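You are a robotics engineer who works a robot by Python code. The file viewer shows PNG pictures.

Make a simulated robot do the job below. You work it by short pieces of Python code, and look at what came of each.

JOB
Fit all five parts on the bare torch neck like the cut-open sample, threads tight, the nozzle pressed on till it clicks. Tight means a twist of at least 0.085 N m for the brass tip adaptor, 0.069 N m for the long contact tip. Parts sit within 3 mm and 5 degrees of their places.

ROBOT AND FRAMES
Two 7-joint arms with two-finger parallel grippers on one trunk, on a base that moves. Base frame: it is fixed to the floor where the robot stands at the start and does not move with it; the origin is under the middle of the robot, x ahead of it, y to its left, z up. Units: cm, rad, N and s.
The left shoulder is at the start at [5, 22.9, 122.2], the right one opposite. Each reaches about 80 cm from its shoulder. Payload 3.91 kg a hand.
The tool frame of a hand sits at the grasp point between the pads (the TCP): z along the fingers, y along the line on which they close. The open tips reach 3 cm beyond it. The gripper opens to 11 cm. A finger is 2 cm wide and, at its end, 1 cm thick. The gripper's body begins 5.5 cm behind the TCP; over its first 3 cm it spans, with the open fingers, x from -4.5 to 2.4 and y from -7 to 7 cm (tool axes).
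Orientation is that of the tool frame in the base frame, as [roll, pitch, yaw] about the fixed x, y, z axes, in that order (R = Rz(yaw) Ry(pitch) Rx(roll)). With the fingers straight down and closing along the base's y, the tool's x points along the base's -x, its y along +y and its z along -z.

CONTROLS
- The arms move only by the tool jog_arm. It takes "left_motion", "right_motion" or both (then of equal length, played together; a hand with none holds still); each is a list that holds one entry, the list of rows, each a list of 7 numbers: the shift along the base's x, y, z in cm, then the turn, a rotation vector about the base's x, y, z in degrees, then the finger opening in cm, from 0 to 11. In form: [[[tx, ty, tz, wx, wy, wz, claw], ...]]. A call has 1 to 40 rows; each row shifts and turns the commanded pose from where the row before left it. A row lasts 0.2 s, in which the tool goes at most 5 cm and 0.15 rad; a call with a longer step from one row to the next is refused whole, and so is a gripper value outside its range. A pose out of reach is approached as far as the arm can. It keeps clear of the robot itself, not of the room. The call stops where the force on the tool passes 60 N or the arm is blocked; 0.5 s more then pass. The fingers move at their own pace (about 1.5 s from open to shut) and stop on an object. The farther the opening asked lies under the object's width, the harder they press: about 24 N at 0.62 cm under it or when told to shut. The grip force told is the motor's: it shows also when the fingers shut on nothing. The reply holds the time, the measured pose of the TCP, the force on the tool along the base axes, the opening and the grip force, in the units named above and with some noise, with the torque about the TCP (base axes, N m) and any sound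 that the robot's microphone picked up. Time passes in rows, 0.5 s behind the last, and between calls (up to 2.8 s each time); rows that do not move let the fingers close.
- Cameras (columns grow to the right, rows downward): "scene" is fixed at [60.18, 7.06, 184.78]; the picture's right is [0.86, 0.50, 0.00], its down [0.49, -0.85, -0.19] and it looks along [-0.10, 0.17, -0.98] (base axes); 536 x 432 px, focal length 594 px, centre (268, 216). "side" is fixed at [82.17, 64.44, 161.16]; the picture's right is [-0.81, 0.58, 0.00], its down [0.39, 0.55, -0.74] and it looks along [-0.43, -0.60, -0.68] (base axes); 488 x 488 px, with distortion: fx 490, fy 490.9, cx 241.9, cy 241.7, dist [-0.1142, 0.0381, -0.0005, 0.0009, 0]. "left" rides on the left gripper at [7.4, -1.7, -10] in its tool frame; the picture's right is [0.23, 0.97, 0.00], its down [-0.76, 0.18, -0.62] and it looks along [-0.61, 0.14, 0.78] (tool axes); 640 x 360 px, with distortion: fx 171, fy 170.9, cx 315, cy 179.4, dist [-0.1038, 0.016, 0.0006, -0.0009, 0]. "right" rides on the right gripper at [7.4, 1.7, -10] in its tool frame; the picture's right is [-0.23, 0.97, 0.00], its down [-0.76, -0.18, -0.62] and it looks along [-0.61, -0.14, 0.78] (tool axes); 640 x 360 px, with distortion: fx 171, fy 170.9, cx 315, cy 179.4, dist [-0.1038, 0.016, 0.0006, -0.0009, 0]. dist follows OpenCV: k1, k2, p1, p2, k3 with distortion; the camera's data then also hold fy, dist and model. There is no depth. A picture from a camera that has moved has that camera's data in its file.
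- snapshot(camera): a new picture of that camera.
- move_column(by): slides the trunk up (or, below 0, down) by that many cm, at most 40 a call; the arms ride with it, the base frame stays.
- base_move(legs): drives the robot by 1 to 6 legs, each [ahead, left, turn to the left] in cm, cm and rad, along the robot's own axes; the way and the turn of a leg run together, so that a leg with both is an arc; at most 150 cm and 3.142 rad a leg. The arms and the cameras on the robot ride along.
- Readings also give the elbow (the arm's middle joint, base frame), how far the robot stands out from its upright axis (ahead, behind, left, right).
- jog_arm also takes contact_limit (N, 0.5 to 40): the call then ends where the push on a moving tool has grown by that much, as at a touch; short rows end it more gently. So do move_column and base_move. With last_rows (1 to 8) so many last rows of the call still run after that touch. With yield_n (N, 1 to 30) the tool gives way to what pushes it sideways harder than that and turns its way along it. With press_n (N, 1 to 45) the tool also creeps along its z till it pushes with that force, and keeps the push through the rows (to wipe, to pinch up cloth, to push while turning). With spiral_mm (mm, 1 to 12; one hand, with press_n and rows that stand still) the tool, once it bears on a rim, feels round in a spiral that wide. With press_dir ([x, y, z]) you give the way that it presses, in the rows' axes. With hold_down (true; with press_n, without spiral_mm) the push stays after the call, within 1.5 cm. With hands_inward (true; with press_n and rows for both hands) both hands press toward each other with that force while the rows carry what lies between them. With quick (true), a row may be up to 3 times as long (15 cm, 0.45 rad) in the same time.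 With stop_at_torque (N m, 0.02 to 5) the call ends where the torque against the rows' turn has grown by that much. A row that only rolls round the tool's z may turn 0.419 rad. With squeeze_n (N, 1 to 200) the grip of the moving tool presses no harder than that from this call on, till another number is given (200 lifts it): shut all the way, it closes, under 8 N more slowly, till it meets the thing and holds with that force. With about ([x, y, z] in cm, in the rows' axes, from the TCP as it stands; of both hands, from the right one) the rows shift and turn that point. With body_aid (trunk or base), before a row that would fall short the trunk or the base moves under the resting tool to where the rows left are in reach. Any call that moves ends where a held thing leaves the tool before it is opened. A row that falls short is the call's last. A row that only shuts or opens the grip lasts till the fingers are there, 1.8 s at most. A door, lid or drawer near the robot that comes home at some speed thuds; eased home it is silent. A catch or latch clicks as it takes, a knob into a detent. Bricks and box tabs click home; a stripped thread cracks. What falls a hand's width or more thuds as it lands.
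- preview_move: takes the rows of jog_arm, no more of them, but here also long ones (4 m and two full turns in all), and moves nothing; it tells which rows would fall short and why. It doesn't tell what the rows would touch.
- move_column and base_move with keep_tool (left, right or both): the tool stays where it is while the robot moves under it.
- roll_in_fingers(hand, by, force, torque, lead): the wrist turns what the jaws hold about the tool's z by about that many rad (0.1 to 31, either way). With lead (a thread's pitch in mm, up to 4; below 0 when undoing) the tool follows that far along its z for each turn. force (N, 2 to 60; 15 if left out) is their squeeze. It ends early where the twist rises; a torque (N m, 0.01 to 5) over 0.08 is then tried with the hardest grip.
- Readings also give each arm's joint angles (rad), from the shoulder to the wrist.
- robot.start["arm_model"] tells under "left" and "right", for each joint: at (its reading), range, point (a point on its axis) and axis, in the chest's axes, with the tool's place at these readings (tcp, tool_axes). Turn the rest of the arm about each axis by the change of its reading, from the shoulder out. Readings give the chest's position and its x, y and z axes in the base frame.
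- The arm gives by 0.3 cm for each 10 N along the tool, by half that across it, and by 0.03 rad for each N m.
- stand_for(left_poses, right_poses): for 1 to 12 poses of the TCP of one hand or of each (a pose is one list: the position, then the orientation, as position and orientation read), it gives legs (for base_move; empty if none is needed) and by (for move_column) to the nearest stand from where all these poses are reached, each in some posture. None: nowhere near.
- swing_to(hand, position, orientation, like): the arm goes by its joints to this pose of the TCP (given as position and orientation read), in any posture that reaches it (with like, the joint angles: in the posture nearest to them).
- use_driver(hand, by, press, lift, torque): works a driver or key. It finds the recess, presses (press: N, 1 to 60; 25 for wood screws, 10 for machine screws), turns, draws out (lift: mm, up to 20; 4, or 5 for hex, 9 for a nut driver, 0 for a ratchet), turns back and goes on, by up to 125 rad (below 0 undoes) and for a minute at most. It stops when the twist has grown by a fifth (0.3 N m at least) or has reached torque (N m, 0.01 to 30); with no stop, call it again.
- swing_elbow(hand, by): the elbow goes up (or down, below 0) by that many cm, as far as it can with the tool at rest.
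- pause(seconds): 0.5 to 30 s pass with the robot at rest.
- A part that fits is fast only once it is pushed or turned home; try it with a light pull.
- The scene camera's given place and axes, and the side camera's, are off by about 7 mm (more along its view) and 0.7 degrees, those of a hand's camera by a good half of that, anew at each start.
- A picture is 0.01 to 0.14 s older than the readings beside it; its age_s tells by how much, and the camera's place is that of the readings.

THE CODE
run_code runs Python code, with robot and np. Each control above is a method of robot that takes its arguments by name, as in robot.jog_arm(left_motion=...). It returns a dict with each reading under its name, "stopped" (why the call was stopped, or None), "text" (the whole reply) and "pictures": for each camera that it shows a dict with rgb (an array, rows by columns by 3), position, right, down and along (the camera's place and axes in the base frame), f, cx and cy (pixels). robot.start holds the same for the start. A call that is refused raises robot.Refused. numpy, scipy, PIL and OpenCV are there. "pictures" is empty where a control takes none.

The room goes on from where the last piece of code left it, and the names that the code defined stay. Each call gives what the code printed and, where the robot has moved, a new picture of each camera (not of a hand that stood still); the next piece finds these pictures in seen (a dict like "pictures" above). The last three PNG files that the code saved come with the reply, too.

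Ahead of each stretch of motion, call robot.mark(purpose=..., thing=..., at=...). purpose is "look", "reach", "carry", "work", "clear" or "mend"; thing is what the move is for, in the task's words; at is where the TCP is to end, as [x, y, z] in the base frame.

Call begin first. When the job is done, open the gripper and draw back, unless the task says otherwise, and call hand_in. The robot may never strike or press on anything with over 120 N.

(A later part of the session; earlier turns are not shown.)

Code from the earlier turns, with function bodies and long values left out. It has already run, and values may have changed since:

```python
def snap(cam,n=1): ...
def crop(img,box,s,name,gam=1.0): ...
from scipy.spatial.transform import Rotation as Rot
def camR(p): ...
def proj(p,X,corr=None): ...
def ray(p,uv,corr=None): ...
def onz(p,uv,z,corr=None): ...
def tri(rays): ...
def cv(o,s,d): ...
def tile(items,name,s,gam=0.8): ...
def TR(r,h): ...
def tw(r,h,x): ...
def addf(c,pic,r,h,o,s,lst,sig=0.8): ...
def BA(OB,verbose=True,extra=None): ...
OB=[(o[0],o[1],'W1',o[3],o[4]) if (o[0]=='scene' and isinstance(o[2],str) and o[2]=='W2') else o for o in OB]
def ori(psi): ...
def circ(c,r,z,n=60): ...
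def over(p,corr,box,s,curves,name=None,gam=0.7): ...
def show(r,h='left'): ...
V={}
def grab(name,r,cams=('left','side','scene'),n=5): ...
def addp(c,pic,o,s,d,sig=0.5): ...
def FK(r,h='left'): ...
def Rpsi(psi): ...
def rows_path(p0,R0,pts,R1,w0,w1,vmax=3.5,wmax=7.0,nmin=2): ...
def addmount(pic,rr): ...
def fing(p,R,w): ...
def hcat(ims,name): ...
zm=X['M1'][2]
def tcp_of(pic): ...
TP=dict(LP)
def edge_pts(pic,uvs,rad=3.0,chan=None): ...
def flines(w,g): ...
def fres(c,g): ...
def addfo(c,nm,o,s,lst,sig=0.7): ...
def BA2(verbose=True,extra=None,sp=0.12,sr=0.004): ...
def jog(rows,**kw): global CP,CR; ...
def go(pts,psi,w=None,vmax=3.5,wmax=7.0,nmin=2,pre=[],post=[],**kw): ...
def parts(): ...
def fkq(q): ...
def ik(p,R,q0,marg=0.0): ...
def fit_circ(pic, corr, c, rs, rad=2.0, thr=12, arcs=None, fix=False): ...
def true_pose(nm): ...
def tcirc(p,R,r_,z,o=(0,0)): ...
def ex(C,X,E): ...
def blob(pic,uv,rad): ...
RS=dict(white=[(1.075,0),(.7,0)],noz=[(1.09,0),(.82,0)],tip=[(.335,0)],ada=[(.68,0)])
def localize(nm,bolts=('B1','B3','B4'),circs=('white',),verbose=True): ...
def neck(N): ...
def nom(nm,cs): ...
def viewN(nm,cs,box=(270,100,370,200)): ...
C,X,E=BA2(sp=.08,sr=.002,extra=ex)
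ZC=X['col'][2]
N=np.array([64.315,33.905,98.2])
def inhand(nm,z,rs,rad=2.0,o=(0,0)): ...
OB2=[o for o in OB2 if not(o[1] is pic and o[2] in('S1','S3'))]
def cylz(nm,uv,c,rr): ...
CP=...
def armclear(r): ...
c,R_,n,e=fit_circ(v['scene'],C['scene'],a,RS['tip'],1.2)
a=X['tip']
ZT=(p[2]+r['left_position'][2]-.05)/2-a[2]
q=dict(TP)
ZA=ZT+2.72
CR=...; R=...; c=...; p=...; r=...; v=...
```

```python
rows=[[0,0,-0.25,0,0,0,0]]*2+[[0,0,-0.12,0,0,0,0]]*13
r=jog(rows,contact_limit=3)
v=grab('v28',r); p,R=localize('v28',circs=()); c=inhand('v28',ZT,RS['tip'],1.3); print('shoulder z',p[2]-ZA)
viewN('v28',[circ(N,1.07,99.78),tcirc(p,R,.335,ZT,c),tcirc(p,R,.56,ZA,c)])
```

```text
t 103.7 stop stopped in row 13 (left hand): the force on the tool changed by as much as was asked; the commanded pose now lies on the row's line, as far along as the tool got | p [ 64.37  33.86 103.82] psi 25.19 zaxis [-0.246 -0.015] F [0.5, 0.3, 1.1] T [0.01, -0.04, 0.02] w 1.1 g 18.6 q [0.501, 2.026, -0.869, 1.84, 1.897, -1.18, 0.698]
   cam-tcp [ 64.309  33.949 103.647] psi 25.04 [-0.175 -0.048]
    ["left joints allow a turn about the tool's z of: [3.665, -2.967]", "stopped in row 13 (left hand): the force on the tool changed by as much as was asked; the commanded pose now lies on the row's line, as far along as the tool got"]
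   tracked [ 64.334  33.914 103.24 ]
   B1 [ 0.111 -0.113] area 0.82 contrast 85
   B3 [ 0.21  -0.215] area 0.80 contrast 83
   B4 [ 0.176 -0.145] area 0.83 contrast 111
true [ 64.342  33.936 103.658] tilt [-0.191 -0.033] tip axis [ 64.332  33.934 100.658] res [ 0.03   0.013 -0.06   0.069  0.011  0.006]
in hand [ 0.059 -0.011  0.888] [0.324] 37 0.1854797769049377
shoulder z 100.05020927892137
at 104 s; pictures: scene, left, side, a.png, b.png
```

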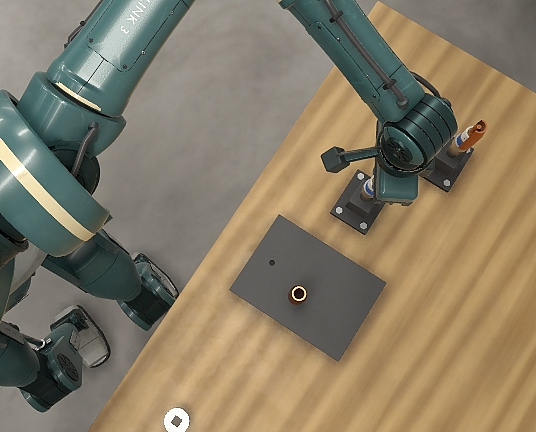

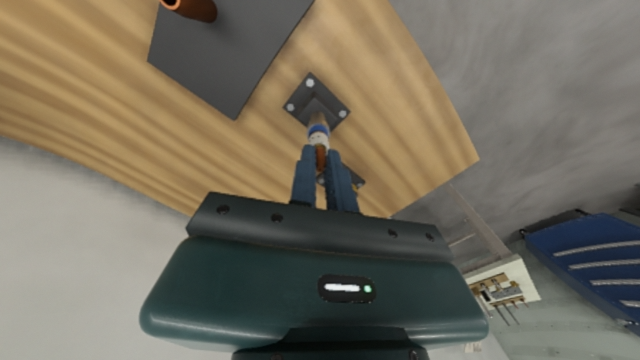

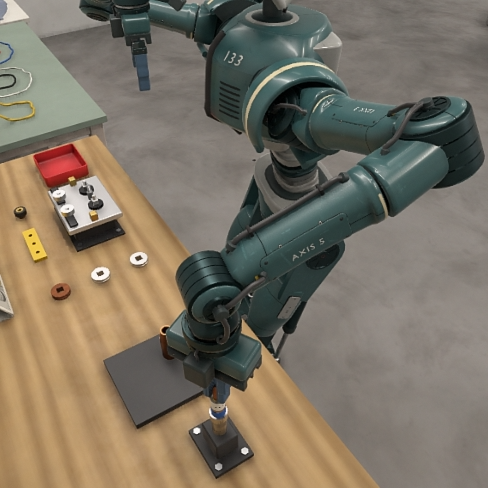

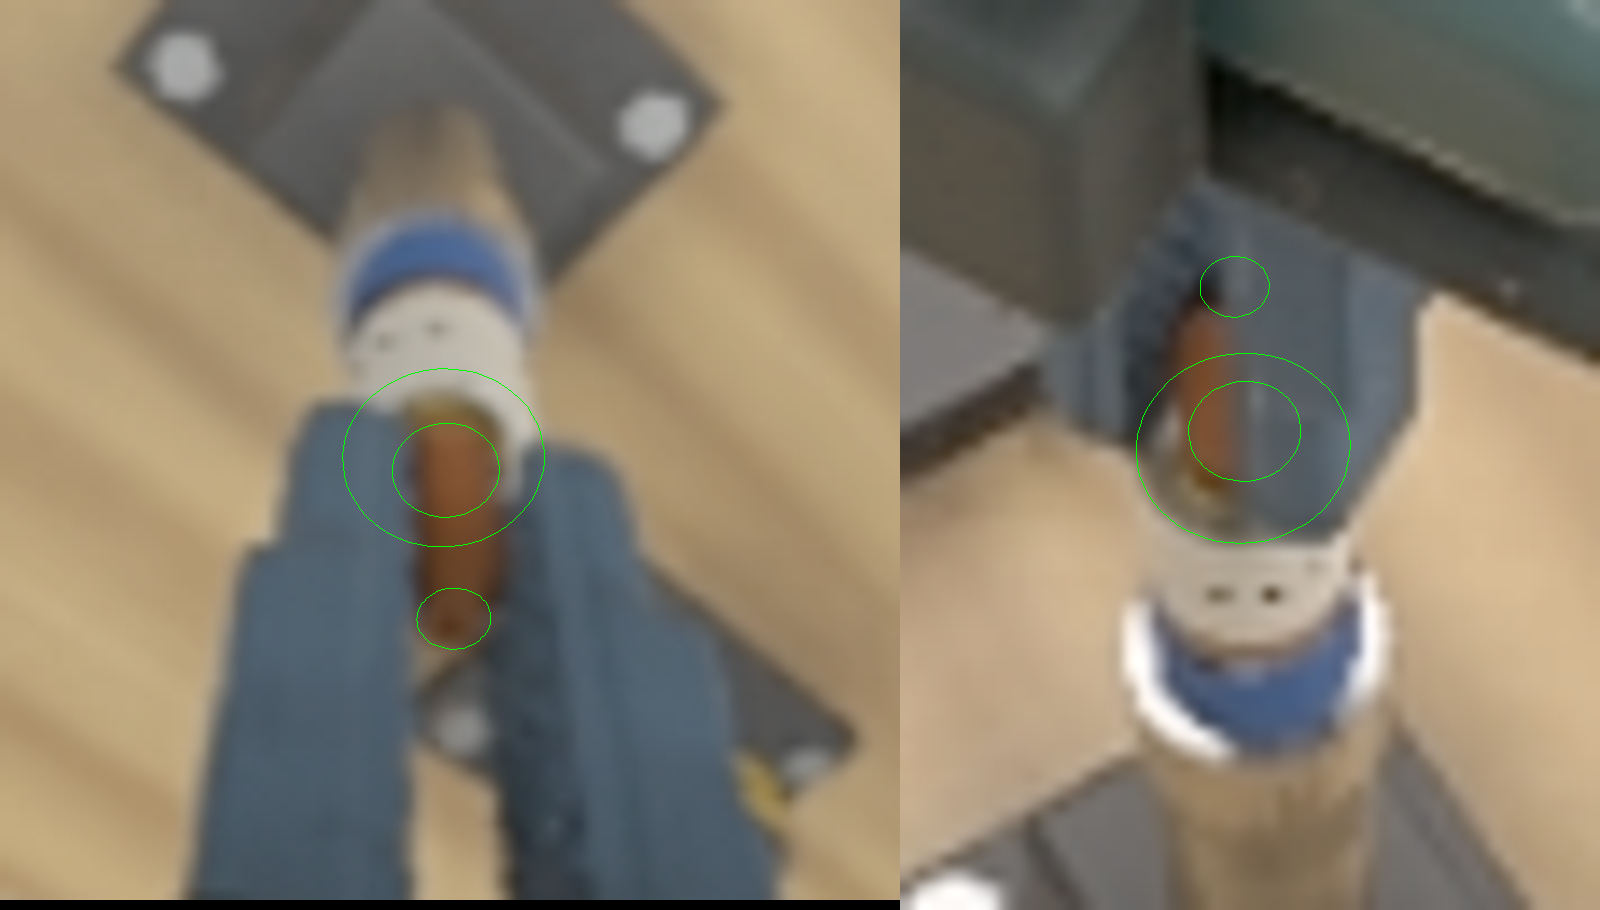

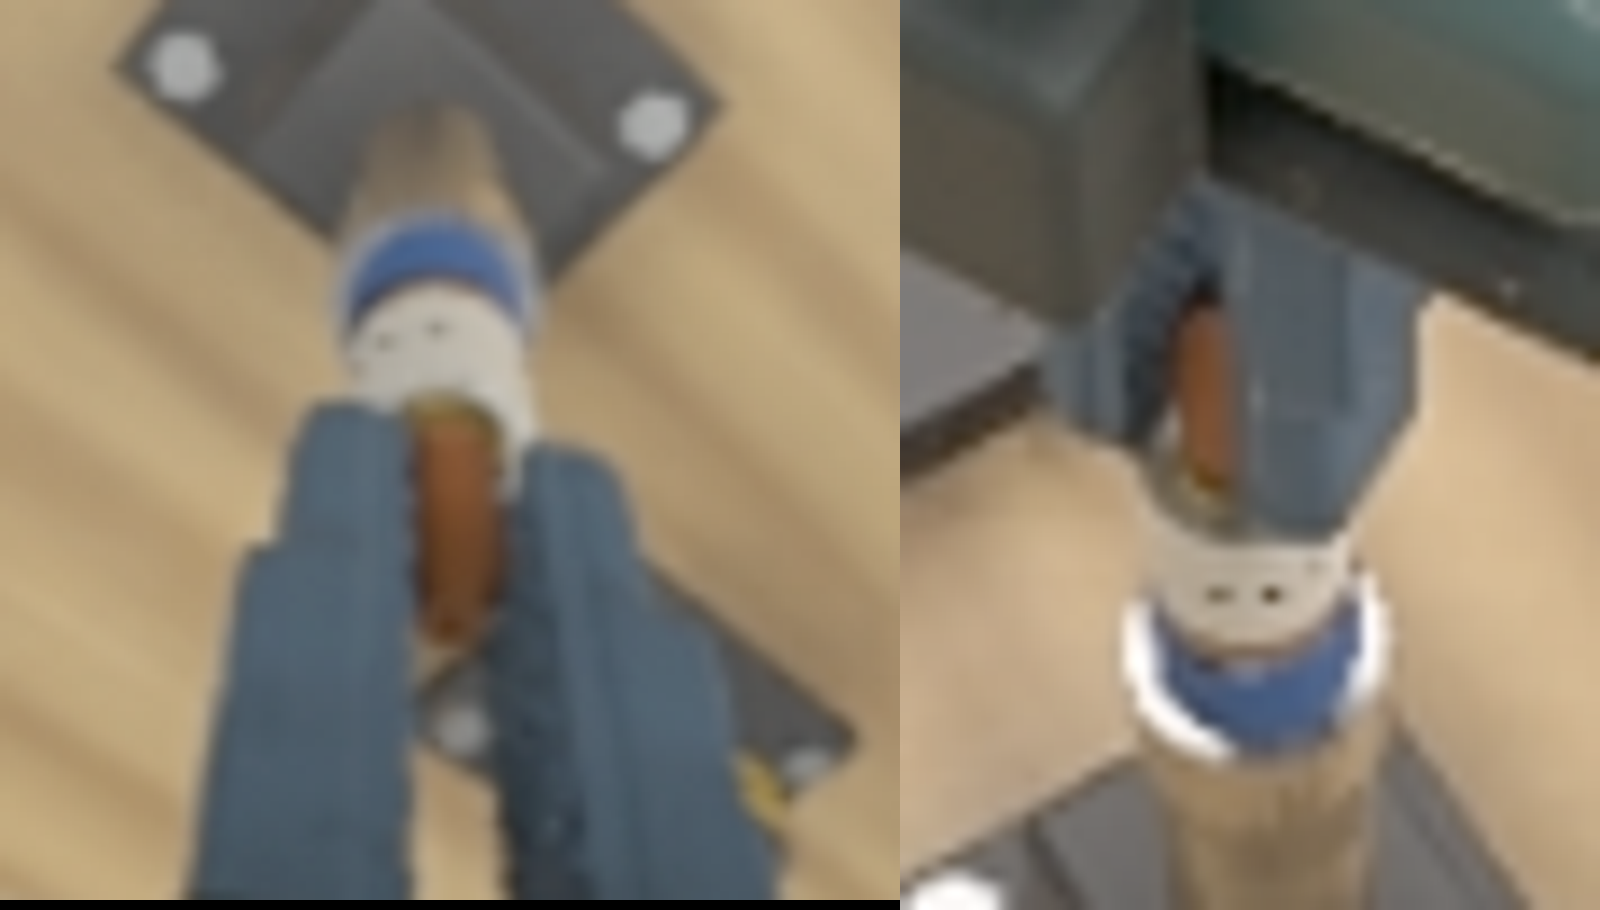

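```python
CP[2]=103.62
robot.mark(purpose='work',thing='long contact tip',at=[N[0],N[1],103.35])
r=robot.roll_in_fingers(hand='left',by=27,force=15,torque=0.11,lead=1.0); L=r; print(r['text'])
v=grab('v29',r); LP=v['left']; W=r['left_gripper_width']; show(r)
crop(v['left']['rgb'],(260,90,380,200),9,'a.png',.7); crop(v['side']['rgb'],(183,355,253,435),12,'b.png',.7)
```

```text
t: 146.4
left_position: [64.32, 33.92, 103.45]
left_orientation: [-3.141, 0.003, 0.736]
left_contact_force: [0.2, -0.2, -0.2]
left_mean force: [-0.07, 0.0, 0.12]
left_ft_torque: [-0.03, 0.01, 0.0]
left_gripper_width: 1.88
left_gripper_force: 0.0
left_joint angles: [0.726, 1.958, -0.995, 1.841, 1.798, -1.281, -2.114]
left_elbow: [36.08, 40.58, 130.57]
right_position: [44.12, -22.87, 123.93]
right_orientation: [-3.14, -0.001, 2.788]
right_contact_force: [0.3, 0.1, 0.2]
right_mean force: [0.09, 0.05, -0.27]
right_ft_torque: [-0.01, 0.0, 0.02]
right_gripper_width: 11.01
right_gripper_force: 0.1
right_joint angles: [1.794, 0.319, -1.051, 2.0, -1.094, 1.99, -1.299]
right_elbow: [40.16, -49.48, 130.03]
trunk travel left (down, up): [-44.3, 6.0]
robot x, y, heading: [18.38, -8.68, -0.355]
stands out: [40.5, 29.5, 65.7, 37.4]
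chest position: [18.9, -8.83, 122.34]
chest axes: [[0.938, -0.3466, 0.0], [0.3466, 0.938, 0.0], [0.0, 0.0, 1.0]]
fingers rolled: 18.326
strokes: 8
stopped: the twist at the wrist rose to the torque asked for
t 146.4 stop the twist at the wrist rose to the torque asked for | p [ 64.32  33.92 103.45] psi -137.83 zaxis [-0.15 -0.09] F [0.2, -0.2, -0.2] T [-0.03, 0.01, 0.0] w 1.88 g 0.0 q [0.726, 1.958, -0.995, 1.841, 1.798, -1.281, -2.114]
at 146 s; pictures: scene, left, side, a.png, b.png
```

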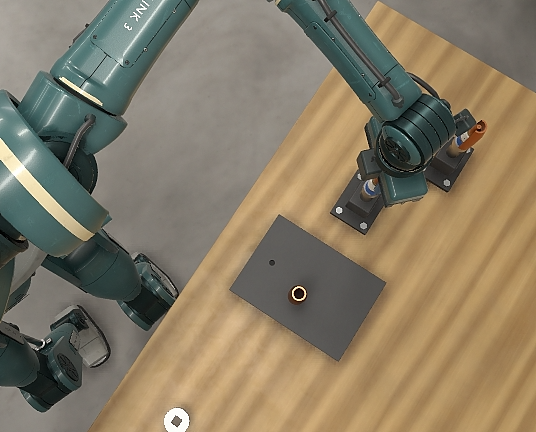

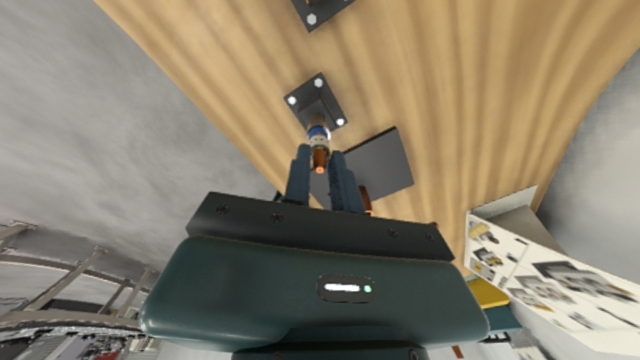

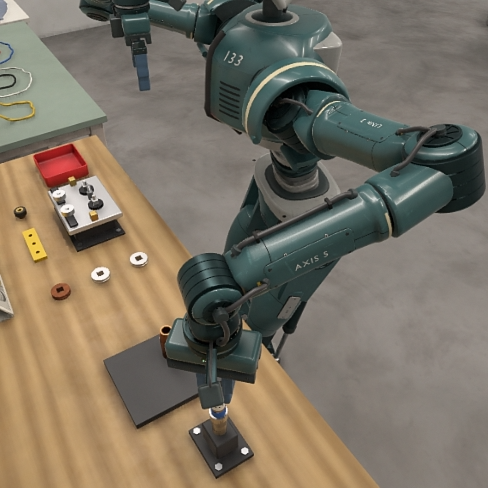

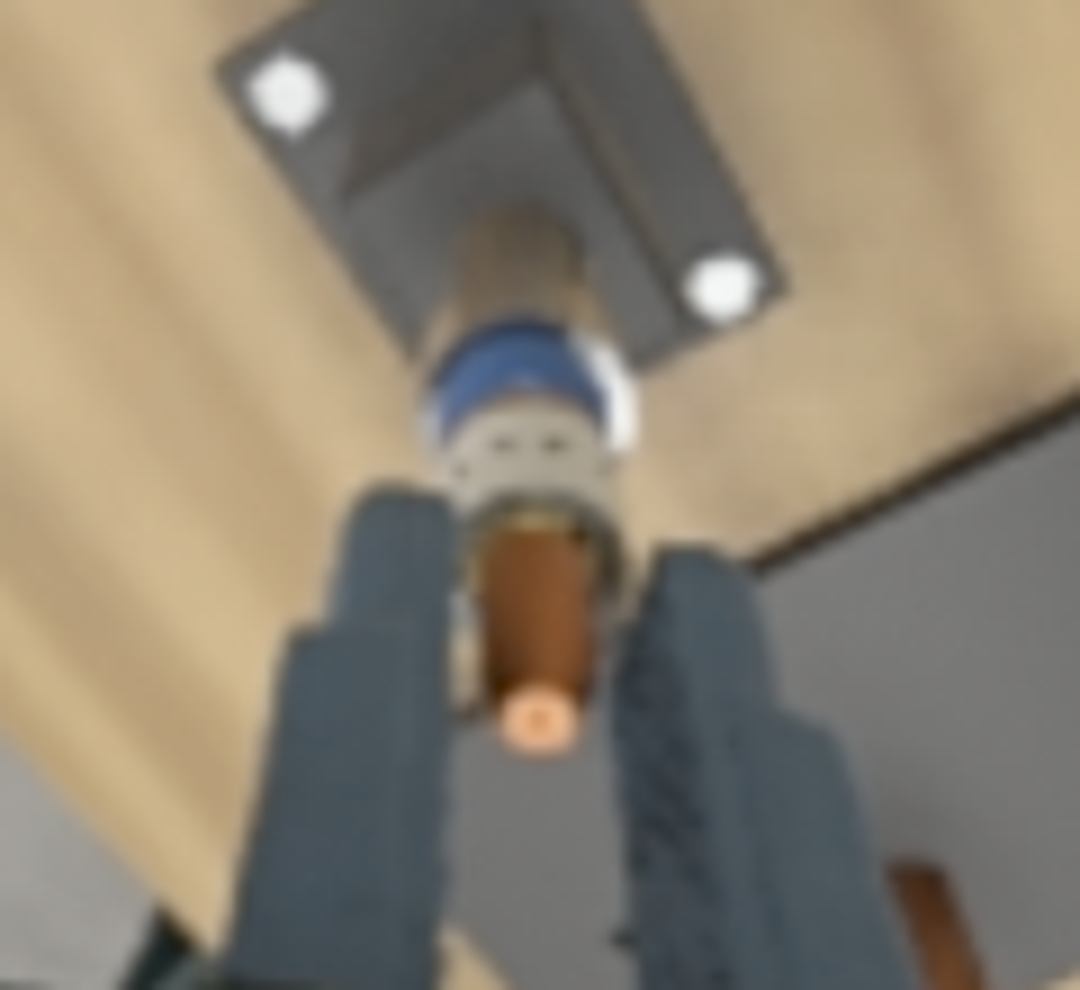

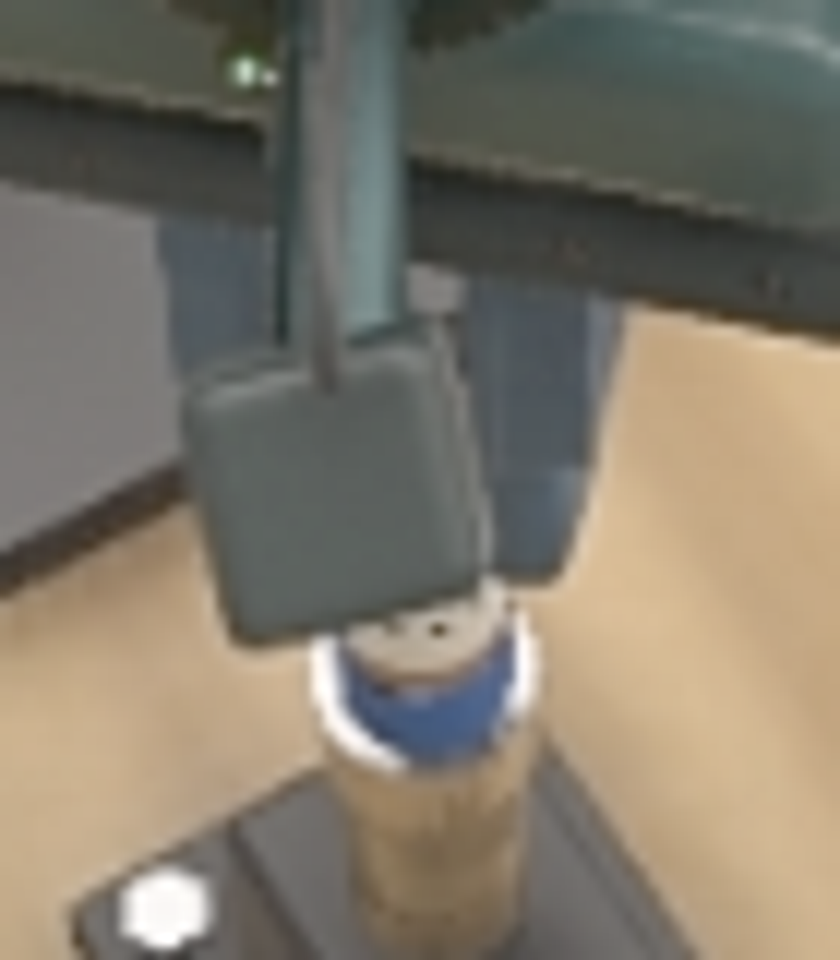

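```python
p,R=localize('v29',('B1','B2','B3'),()); pic=v['left']
for k in('B1','B2','B3'):
    uv=proj(pic,X[k],C['left'])[0]; rad=np.linalg.norm(proj(pic,circ(X[k],.62,X[k][2]),C['left'])-uv,axis=1).mean(); OB2.append(('left',pic,k,blob(pic,uv,rad)[0],.3))
addp('left',pic,(260,90),9,dict(ntip=(538,720)),.3)
CP=np.array([64.32,33.92,103.37]); CR=R; PS=-138; a=X['noz']
rows,_=rows_path(CP,CR,[[N[0],N[1],109],[a[0],a[1],104],[a[0],a[1],92]],CR,W,4.6,4,7.5)
t=robot.preview_move(left_motion=[rows])['text']; print(t)
c,R_,n,e=fit_circ(v['scene'],C['scene'],a,RS['noz'],1.2); print('nozzle by scene cam',c-a,R_,n,e)
if 'every row' in t and np.linalg.norm(c-a)<.2:
    robot.mark(purpose='clear',thing='long contact tip',at=[N[0],N[1],106.4])
    r=jog([[0,0,.5,0,0,0,2.6],[0,0,1.2,0,0,0,3.3],[0,-.1,1.3,0,0,0,3.8]])
    robot.mark(purpose='reach',thing='nozzle',at=[a[0],a[1],92])
    r=go([[63.8,27,107.5],[a[0],a[1],103],[a[0],a[1],96.7]],CR,4.6,vmax=4.2)
    v=grab('v30',r); armclear(r)
    over(v['left'],C['left'],(200,40,440,220),6,parts()[6:],'a.png')
    cs=[circ(N,1.07,99.78),circ(N,.335,102.47)]
    hcat([over(v['side'],C['side'],(198,375,238,430),18,cs),over(v['scene'],C['scene'],(358,165,398,205),18,cs)],'b.png')
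```

```text
B1 [-0.122 -1.968] area 0.86 contrast 159
   B2 [-0.135 -2.056] area 0.87 contrast 133
   B3 [ 0.08  -1.705] area 0.84 contrast 174
true [ 64.423  33.971 103.39 ] tilt [-0.121 -0.031] tip axis [ 64.417  33.97  100.39 ] res [-0.071  0.101  0.094  0.032 -0.028  0.073]
every row is in reach
nozzle by scene cam [-0.012 -0.02   0.   ] [1.087 0.808] 96 0.005366324926322757
t 147.4 stop None | p [ 64.26  33.86 106.42] psi -137.83 zaxis [-0.15 -0.09] F [0.7, 0.1, 0.3] T [0.0, 0.02, -0.05] w 3.82 g 0.1 q [0.744, 1.984, -0.929, 1.843, 1.829, -1.363, -2.119]
   cam-tcp [ 64.388  33.892 106.298] psi -137.97 [-0.088  0.072]
    ["left joints allow a turn about the tool's z of: [0.873, -5.76]"]
   tracked [ 64.32  33.82 106.37]
t 149.6 stop None | p [62.42 14.6  96.77] psi -137.83 zaxis [-0.104  0.029] F [0.5, 0.8, -0.5] T [0.0, 0.02, -0.01] w 4.44 g 0.1 q [0.538, 1.501, -0.744, 2.18, 1.403, -1.44, -1.391]
   cam-tcp [62.572 14.661 96.694] psi -137.98 [-0.113  0.12 ]
    ["left joints allow a turn about the tool's z of: [1.571, -4.363]"]
   tracked [62.492 14.623 96.7  ]
elbow [ 45.   38.9 119.8] forearm axis to neck top 19.6, sample top 31.9
at 150 s; pictures: scene, left, side, a.png, b.png
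```

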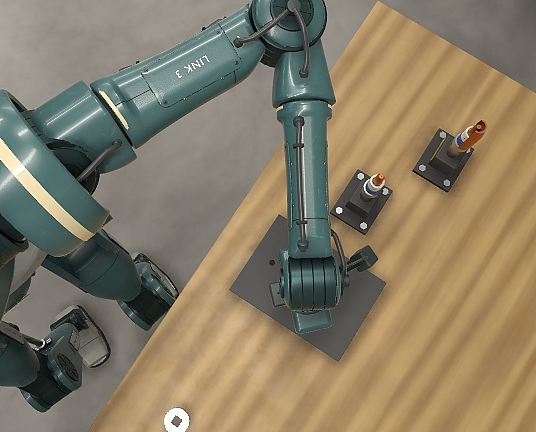

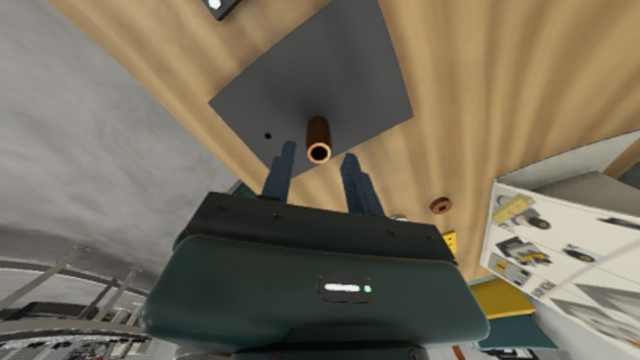

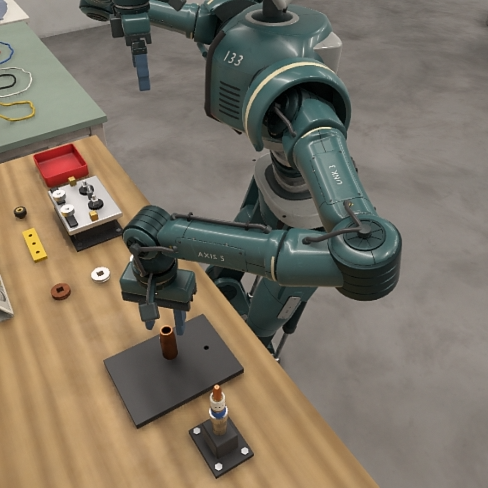

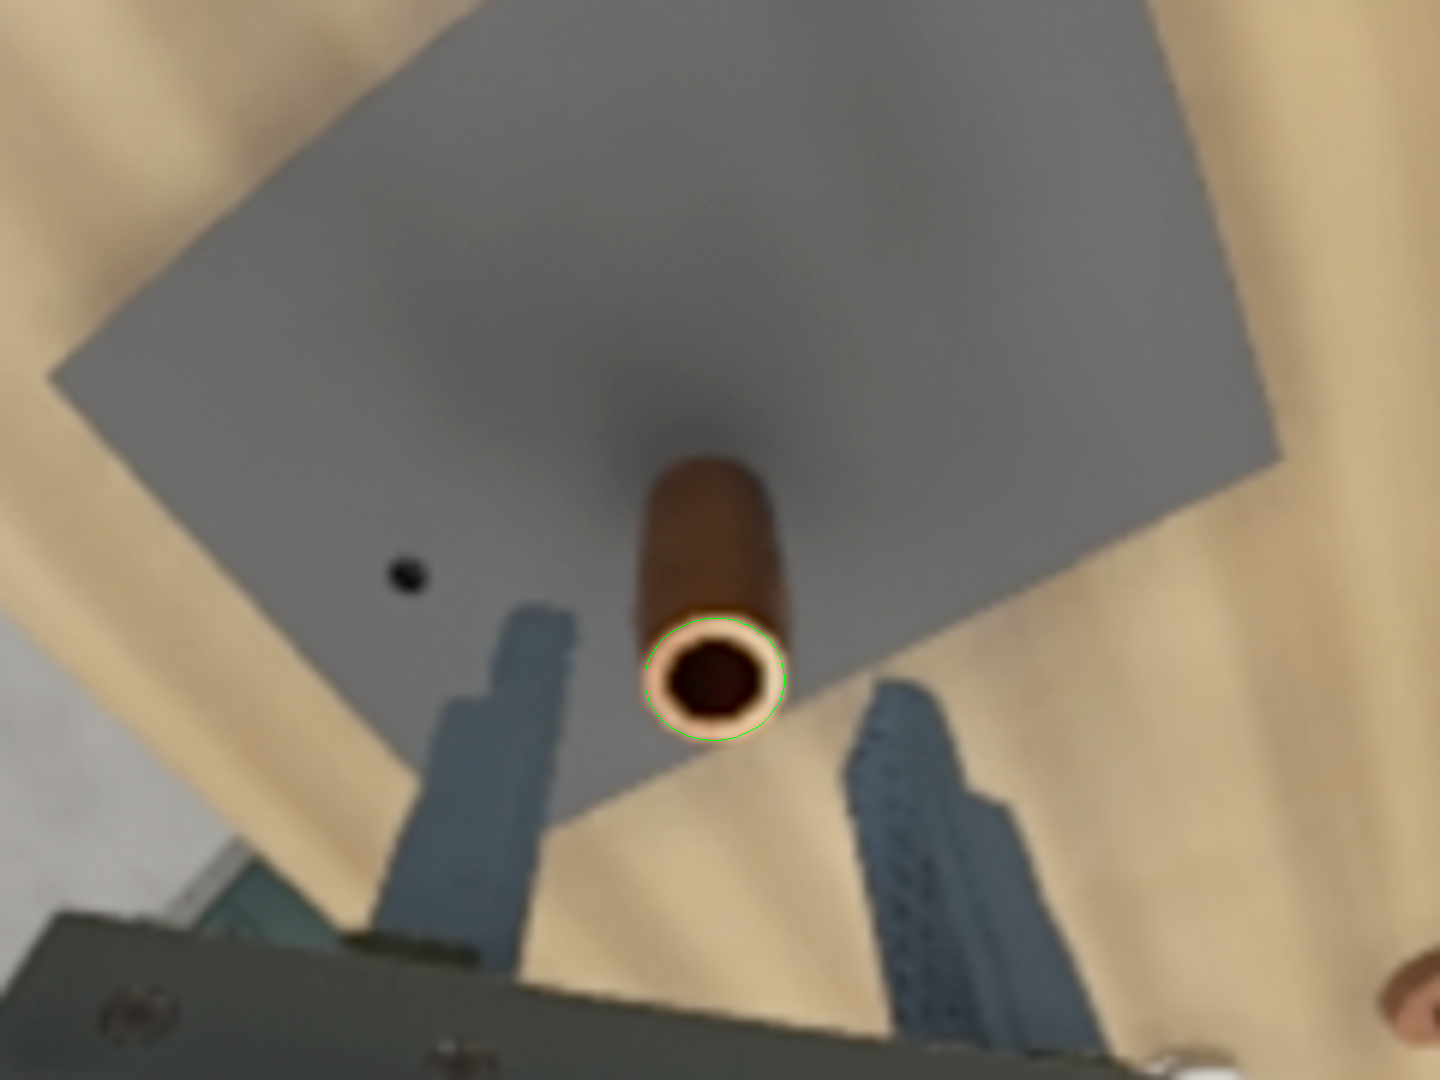

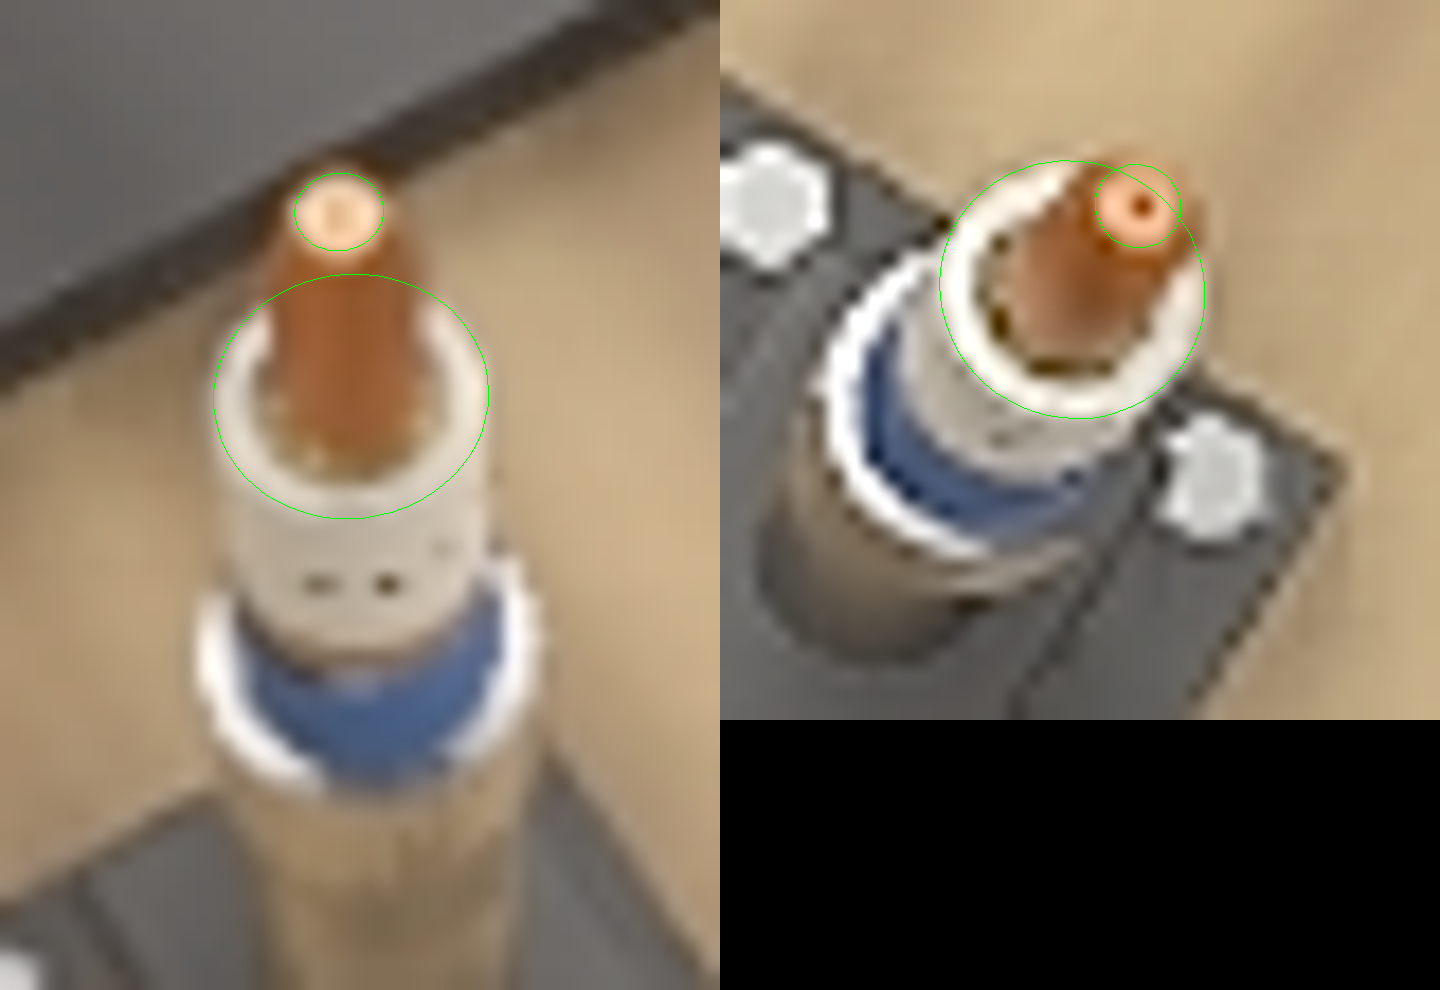

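```python
pic=v['left']
addp('side',v['side'],(198,375),18,dict(ntip=(338,214)),.25); addp('scene',v['scene'],(358-40,165),18,dict(ntip=(1140,206)),.25)
addp('left',pic,(200,40),6,dict(M1=(45,376),M3=(1284,459)),.4)
c=fit_circ(pic,C['left'],X['noz'],RS['noz'],1.5)[0]; OB2.append(('left',pic,'noz',proj(pic,c,C['left'])[0],.25))
q=V['v18']['left']
for k in('white','noz','tip'):
    c=fit_circ(q,C['left'],X[k],RS[k],2)[0]; OB2.append(('left',q,k,proj(q,c,C['left'])[0],.3))
addp('left',q,(200,20),5,dict(M1=(1547,451),M3=(343,679),B4=(1289,823),B3=(1131,917)),.45)
def ex(C,X,E):
    bc=(X['B1']+X['B2']+X['B3']+X['B4'])/4
    return np.r_[(X['col']-bc)[:2]/.02,(X['stud']-bc)[:2]/.02,(X['ntip']-bc)[:2]/.03]
C,X,E2=BA2(sp=.08,sr=.002,extra=ex); E.update(E2)
for nm in['v10','v17','v29','v30']: print(nm,true_pose(nm)[0],np.degrees(true_pose(nm)[1][:2,2]))
a=X['noz']; zm=X['M1'][2]
over(q,C['left'],(355,80,450,170),12,nom('v18',[circ(a,1.42,zm),circ(a,1.42,zm+4.5),circ(a,1.09,a[2])]),'a.png')
```

```text
Traceback (most recent call last):
  File "code44", line 13, in <module>
    C,X,E2=BA2(sp=.08,sr=.002,extra=ex); E.update(E2)
           ~~~^^^^^^^^^^^^^^^^^^^^^^^^^
  File "code16", line 21, in BA2
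    vid={id(V[n]['left']):n for n in V}; views=sorted({vid[id(o[1])] for o in OB2 if o[0]=='left'}|{o[1] for o in FO})
            ~~~~^^^^^^^^
KeyError: 'left'
at 150 s; pictures: none, as the robot has not moved
```

```python
V.pop('v23')
C,X,E2=BA2(sp=.08,sr=.002,extra=ex); E.update(E2)
for nm in['v10','v17','v29','v30']: print(nm,true_pose(nm)[0],np.degrees(true_pose(nm)[1][:2,2]))
a=X['noz']; zm=X['M1'][2]
over(q,C['left'],(355,80,450,170),12,nom('v18',[circ(a,1.42,zm),circ(a,1.42,zm+4.5),circ(a,1.09,a[2])]),'a.png')
```

```text
Traceback (most recent call last):
  File "code45", line 3, in <module>
    C,X,E2=BA2(sp=.08,sr=.002,extra=ex); E.update(E2)
           ~~~^^^^^^^^^^^^^^^^^^^^^^^^^
  File "code16", line 49, in BA2
    s=least_squares(f,x0,loss='soft_l1',f_scale=1.5,x_scale='jac'); Cn,Xn,E,g=un(s.x)
  File "code16", line 47, in f
    if extra: r.append(extra(C,X,E))
                       ~~~~~^^^^^^^
  File "code44", line 12, in ex
    return np.r_[(X['col']-bc)[:2]/.02,(X['stud']-bc)[:2]/.02,(X['ntip']-bc)[:2]/.03]
                                                               ~^^^^^^^^
KeyError: 'ntip'
at 150 s; pictures: none, as the robot has not moved
```

```python
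have={(o[0],id(o[1]),o[2]) for o in OB2 if isinstance(o[2],str)}
OB2+=[o for o in OB if isinstance(o[2],str) and (o[0],id(o[1]),o[2]) not in have]
C,X,E2=BA2(sp=.08,sr=.002,extra=ex); E.update(E2)
for nm in['v10','v17','v29','v30']: print(nm,true_pose(nm)[0],np.degrees(true_pose(nm)[1][:2,2]))
a=X['noz']; zm=X['M1'][2]
over(q,C['left'],(355,80,450,170),12,nom('v18',[circ(a,1.42,zm),circ(a,1.42,zm+4.5),circ(a,1.09,a[2])]),'a.png')
```

```text
scene [ 0.02  -0.116  1.491] [ 0.396 -0.764 -0.517]
side [ 0.001  0.055 -0.535] [-0.288 -0.096  0.054]
left [-0.383 -0.089 -0.769] [-0.198 -0.033 -0.318]
right [-0.244  0.184 -0.368] [-0.03  -0.195  0.242]
B1 [62.151 37.537 86.211] [0.038 0.042 0.076]
B2 [66.967 37.275 86.219] [0.045 0.045 0.077]
B3 [66.537 30.269 86.214] [0.037 0.037 0.076]
B4 [61.75  30.553 86.22 ] [0.034 0.037 0.075]
M1 [53.384 25.032 86.201] [0.038 0.042 0.074]
M2 [74.183 23.813 86.19 ] [0.054 0.049 0.075]
M3 [73.347  8.938 86.19 ] [0.052 0.045 0.075]
M4 [52.491 10.188 86.191] [0.049 0.053 0.076]
S1 [70.975 51.048 86.217] [0.084 0.088 0.078]
S3 [75.356 43.767 86.217] [0.081 0.083 0.078]
S4 [70.658 44.039 86.218] [0.069 0.064 0.078]
TC [49.672 68.89  84.327] [0.171 0.434 0.591]
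W1 [ 55.636 -11.584  85.827] [0.117 0.148 0.26 ]
W2 [ 64.7   -11.994  85.963] [0.159 0.255 0.289]
ada [69.155 19.768 88.849] [0.045 0.038 0.086]
blue [58.158 21.805 87.592] [0.044 0.046 0.08 ]
blue2 [65.044 20.229 87.593] [0.04  0.037 0.079]
col [64.357 33.92  95.789] [0.036 0.037 0.082]
noz [62.492 14.637 93.128] [0.033 0.033 0.065]
ntip [ 64.354  33.913 102.441] [0.037 0.039 0.074]
stip [ 73.139  47.384 102.449] [0.1   0.139 0.239]
stud [64.335 33.904 97.979] [0.039 0.039 0.133]
tip [56.409 17.394 88.846] [0.034 0.035 0.074]
white [68.906 12.421 88.2  ] [0.044 0.037 0.074]
v0 dp [ 0.028 -0.047 -0.013] dr [-0.018  0.02  -0.019] read-cam [-0.01  -0.062  0.01 ]
v1 dp [-0.027  0.007  0.042] dr [-0.037  0.109 -0.043] read-cam [-0.024  0.062 -0.014]
v10 dp [-0.009 -0.044  0.046] dr [-0.055 -0.006 -0.005] read-cam [-0.035  0.003  0.06 ]
v12 dp [-0.099 -0.094  0.002] dr [-0.018 -0.033 -0.024] read-cam [ 0.015 -0.045  0.059]
v17 dp [-0.009  0.12  -0.013] dr [ 0.055 -0.001 -0.013] read-cam [ 0.022  0.08  -0.039]
v18 dp [0.076 0.008 0.003] dr [ 0.075 -0.004 -0.022] read-cam [ 0.131 -0.088  0.156]
v2 dp [ 0.026  0.064 -0.024] dr [ 0.025 -0.008  0.02 ] read-cam [0.079 0.139 0.04 ]
v29 dp [-0.083 -0.174  0.05 ] dr [-0.047  0.021 -0.006] read-cam [-0.242 -0.264  0.069]
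v3 dp [ 0.069 -0.107  0.007] dr [-0.045 -0.015  0.007] read-cam [-0.048 -0.125 -0.036]
v30 dp [-0.025 -0.005 -0.015] dr [0.004 0.036 0.008] read-cam [-0.152 -0.061  0.076]
v4 dp [ 0.046  0.037 -0.036] dr [ 0.028 -0.004 -0.01 ] read-cam [0.204 0.1   0.082]
v5 dp [ 0.     0.066 -0.045] dr [ 0.004 -0.05  -0.023] read-cam [0.13  0.057 0.11 ]
v8 dp [-0.074 -0.054  0.002] dr [-0.053  0.085  0.043] read-cam [-0.038 -0.07   0.066]
v9 dp [0.095 0.103 0.018] dr [ 0.034 -0.036  0.051] read-cam [0.228 0.155 0.107]
[0.011 2.953 0.953]
res side None M2 [-0.639 -0.193]
res left v0 M4 [-0.836 -0.765]
res right None [ 29.551  -9.886 121.009] [0.859 1.417]
res left v1 M1 [ 0.017 -1.267]
res left v1 stud [-0.668  0.42 ]
res right None stud [ 1.082 -0.076]
res left v8 S4 [ 15.833 -13.212]
resF scene v0 [-1.  -5.5  3. ] [ 0.106 -1.331]
v10 [64.266 33.843 99.096] [-0.063 -0.078]
v17 [ 64.278  33.96  101.087] [-0.087  0.054]
v29 [ 64.479  34.01  103.431] [-0.106 -0.007]
v30 [62.547 14.657 96.68 ] [-0.149  0.124]
at 150 s; pictures: a.png
```

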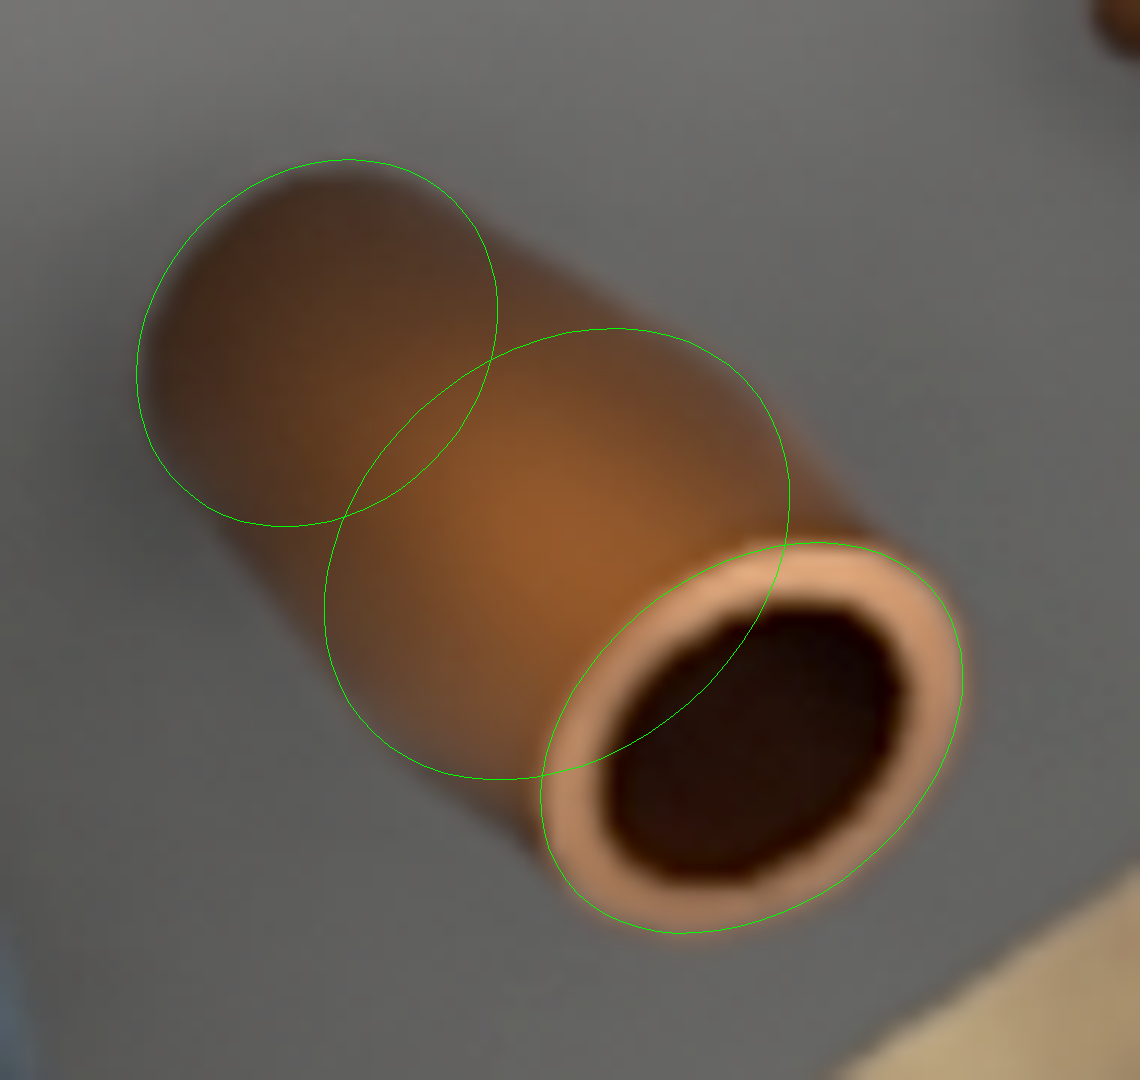

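```python
OB2=[o for o in OB2 if not(o[1] is V['v8']['left'] and isinstance(o[2],str) and o[2]=='S4')]
N=np.array([64.352,33.912,98.2]); ZC=X['col'][2]
r=go([[a[0],a[1],91.5]],CR,3.9,vmax=1.8)
v=grab('v31',r,('left',)); p,R=tcp_of(v['left']); zt=(p[2]+r['left_position'][2]-.06+CP[2])/3; ZT=zt-a[2]; ZA=zt-zm
c=inhand('v31',ZT,RS['noz'],2.5)
if np.linalg.norm(c[:2])<.3:
    d=R@[c[0]+.06,c[1],0]*.6
    r=jog([[d[0],d[1],0,0,0,0,3.3],[0,0,0,0,0,0,0]],squeeze_n=200)
    v=grab('v32',r,('left',)); c=inhand('v32',ZT,RS['noz'],2)
    if 2.4<r['left_gripper_width']<3.0 and np.linalg.norm(c[:2])<.25:
        robot.mark(purpose='carry',thing='nozzle',at=[N[0],N[1],ZC+ZA+.4])
        t=N[:2]-(R@[c[0],c[1],0])[:2]-[.05,.03]; z1=102.45+ZA+.4
        r=go([[CP[0],CP[1],101],[63.2,24,z1+2.5],[t[0],t[1],z1+2.0],[t[0],t[1],z1+.3]],CR,vmax=4.3,post=[[0,0,-.3,0,0,0,0]])
        v=grab('v33',r); p,R=localize('v33',('B1','B2','B3'),()); c=inhand('v33',ZT,RS['noz'],2)
        viewN('v33',[circ(N,1.07,99.78),circ(N,1.38,ZC),tcirc(p,R,1.09,ZT,c),tcirc(p,R,1.41,ZA,c)],(270,100,370,205))
```

```text
t 151.2 stop None | p [62.47 14.72 91.61] psi -137.83 zaxis [-0.104  0.029] F [0.6, -0.3, 0.8] T [-0.03, 0.0, -0.01] w 3.82 g 0.0 q [0.456, 1.443, -0.812, 2.121, 1.283, -1.339, -1.393]
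   cam-tcp [62.582 14.773 91.544] psi -138.01 [-0.158  0.065]
    ["left joints allow a turn about the tool's z of: [1.571, -4.363]"]
   tracked [62.492 14.637 91.5  ]
in hand [-0.165  0.045 -1.596] [1.069 0.813] 80 0.11394892587141678
t 152.2 stop None | p [62.42 14.68 91.61] psi -137.83 zaxis [-0.104  0.029] F [-0.9, -0.1, 0.3] T [-0.01, -0.01, 0.03] w 2.8 g 24.2 q [0.456, 1.443, -0.812, 2.122, 1.283, -1.339, -1.391]
   cam-tcp [62.59  14.632 91.509] psi -138.00 [-0.174  0.118]
    ["left joints allow a turn about the tool's z of: [1.571, -4.363]"]
   tracked [62.463 14.574 91.5  ]
in hand [-0.151 -0.008 -1.596] [1.074 0.82 ] 71 0.10324279741826525
t 155.1 stop None | p [ 64.41  34.18 108.3 ] psi -137.83 zaxis [-0.104  0.029] F [0.2, -0.3, -0.8] T [-0.02, -0.01, -0.03] w 2.8 g 24.7 q [0.771, 1.981, -0.894, 1.822, 1.833, -1.429, -2.126]
   cam-tcp [ 64.726  34.11  108.168] psi -137.91 [-0.136  0.196]
    ["left joints allow a turn about the tool's z of: [0.873, -5.76]"]
   tracked [ 64.419  33.977 108.181]
   B1 [ 0.773 -0.435] area 0.88 contrast 159
   B2 [ 0.764 -0.29 ] area 0.88 contrast 129
   B3 [ 0.864 -0.384] area 0.89 contrast 168
true [ 64.581  34.148 108.175] tilt [-0.137  0.162] tip axis [ 64.574  34.156 105.175] res [-0.046  0.042  0.029 -0.109 -0.153  0.056]
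in hand [-0.162 -0.009 -1.596] [1.082 0.822] 82 0.17285610769259713
at 155 s; pictures: scene, left, side, a.png, b.png
```

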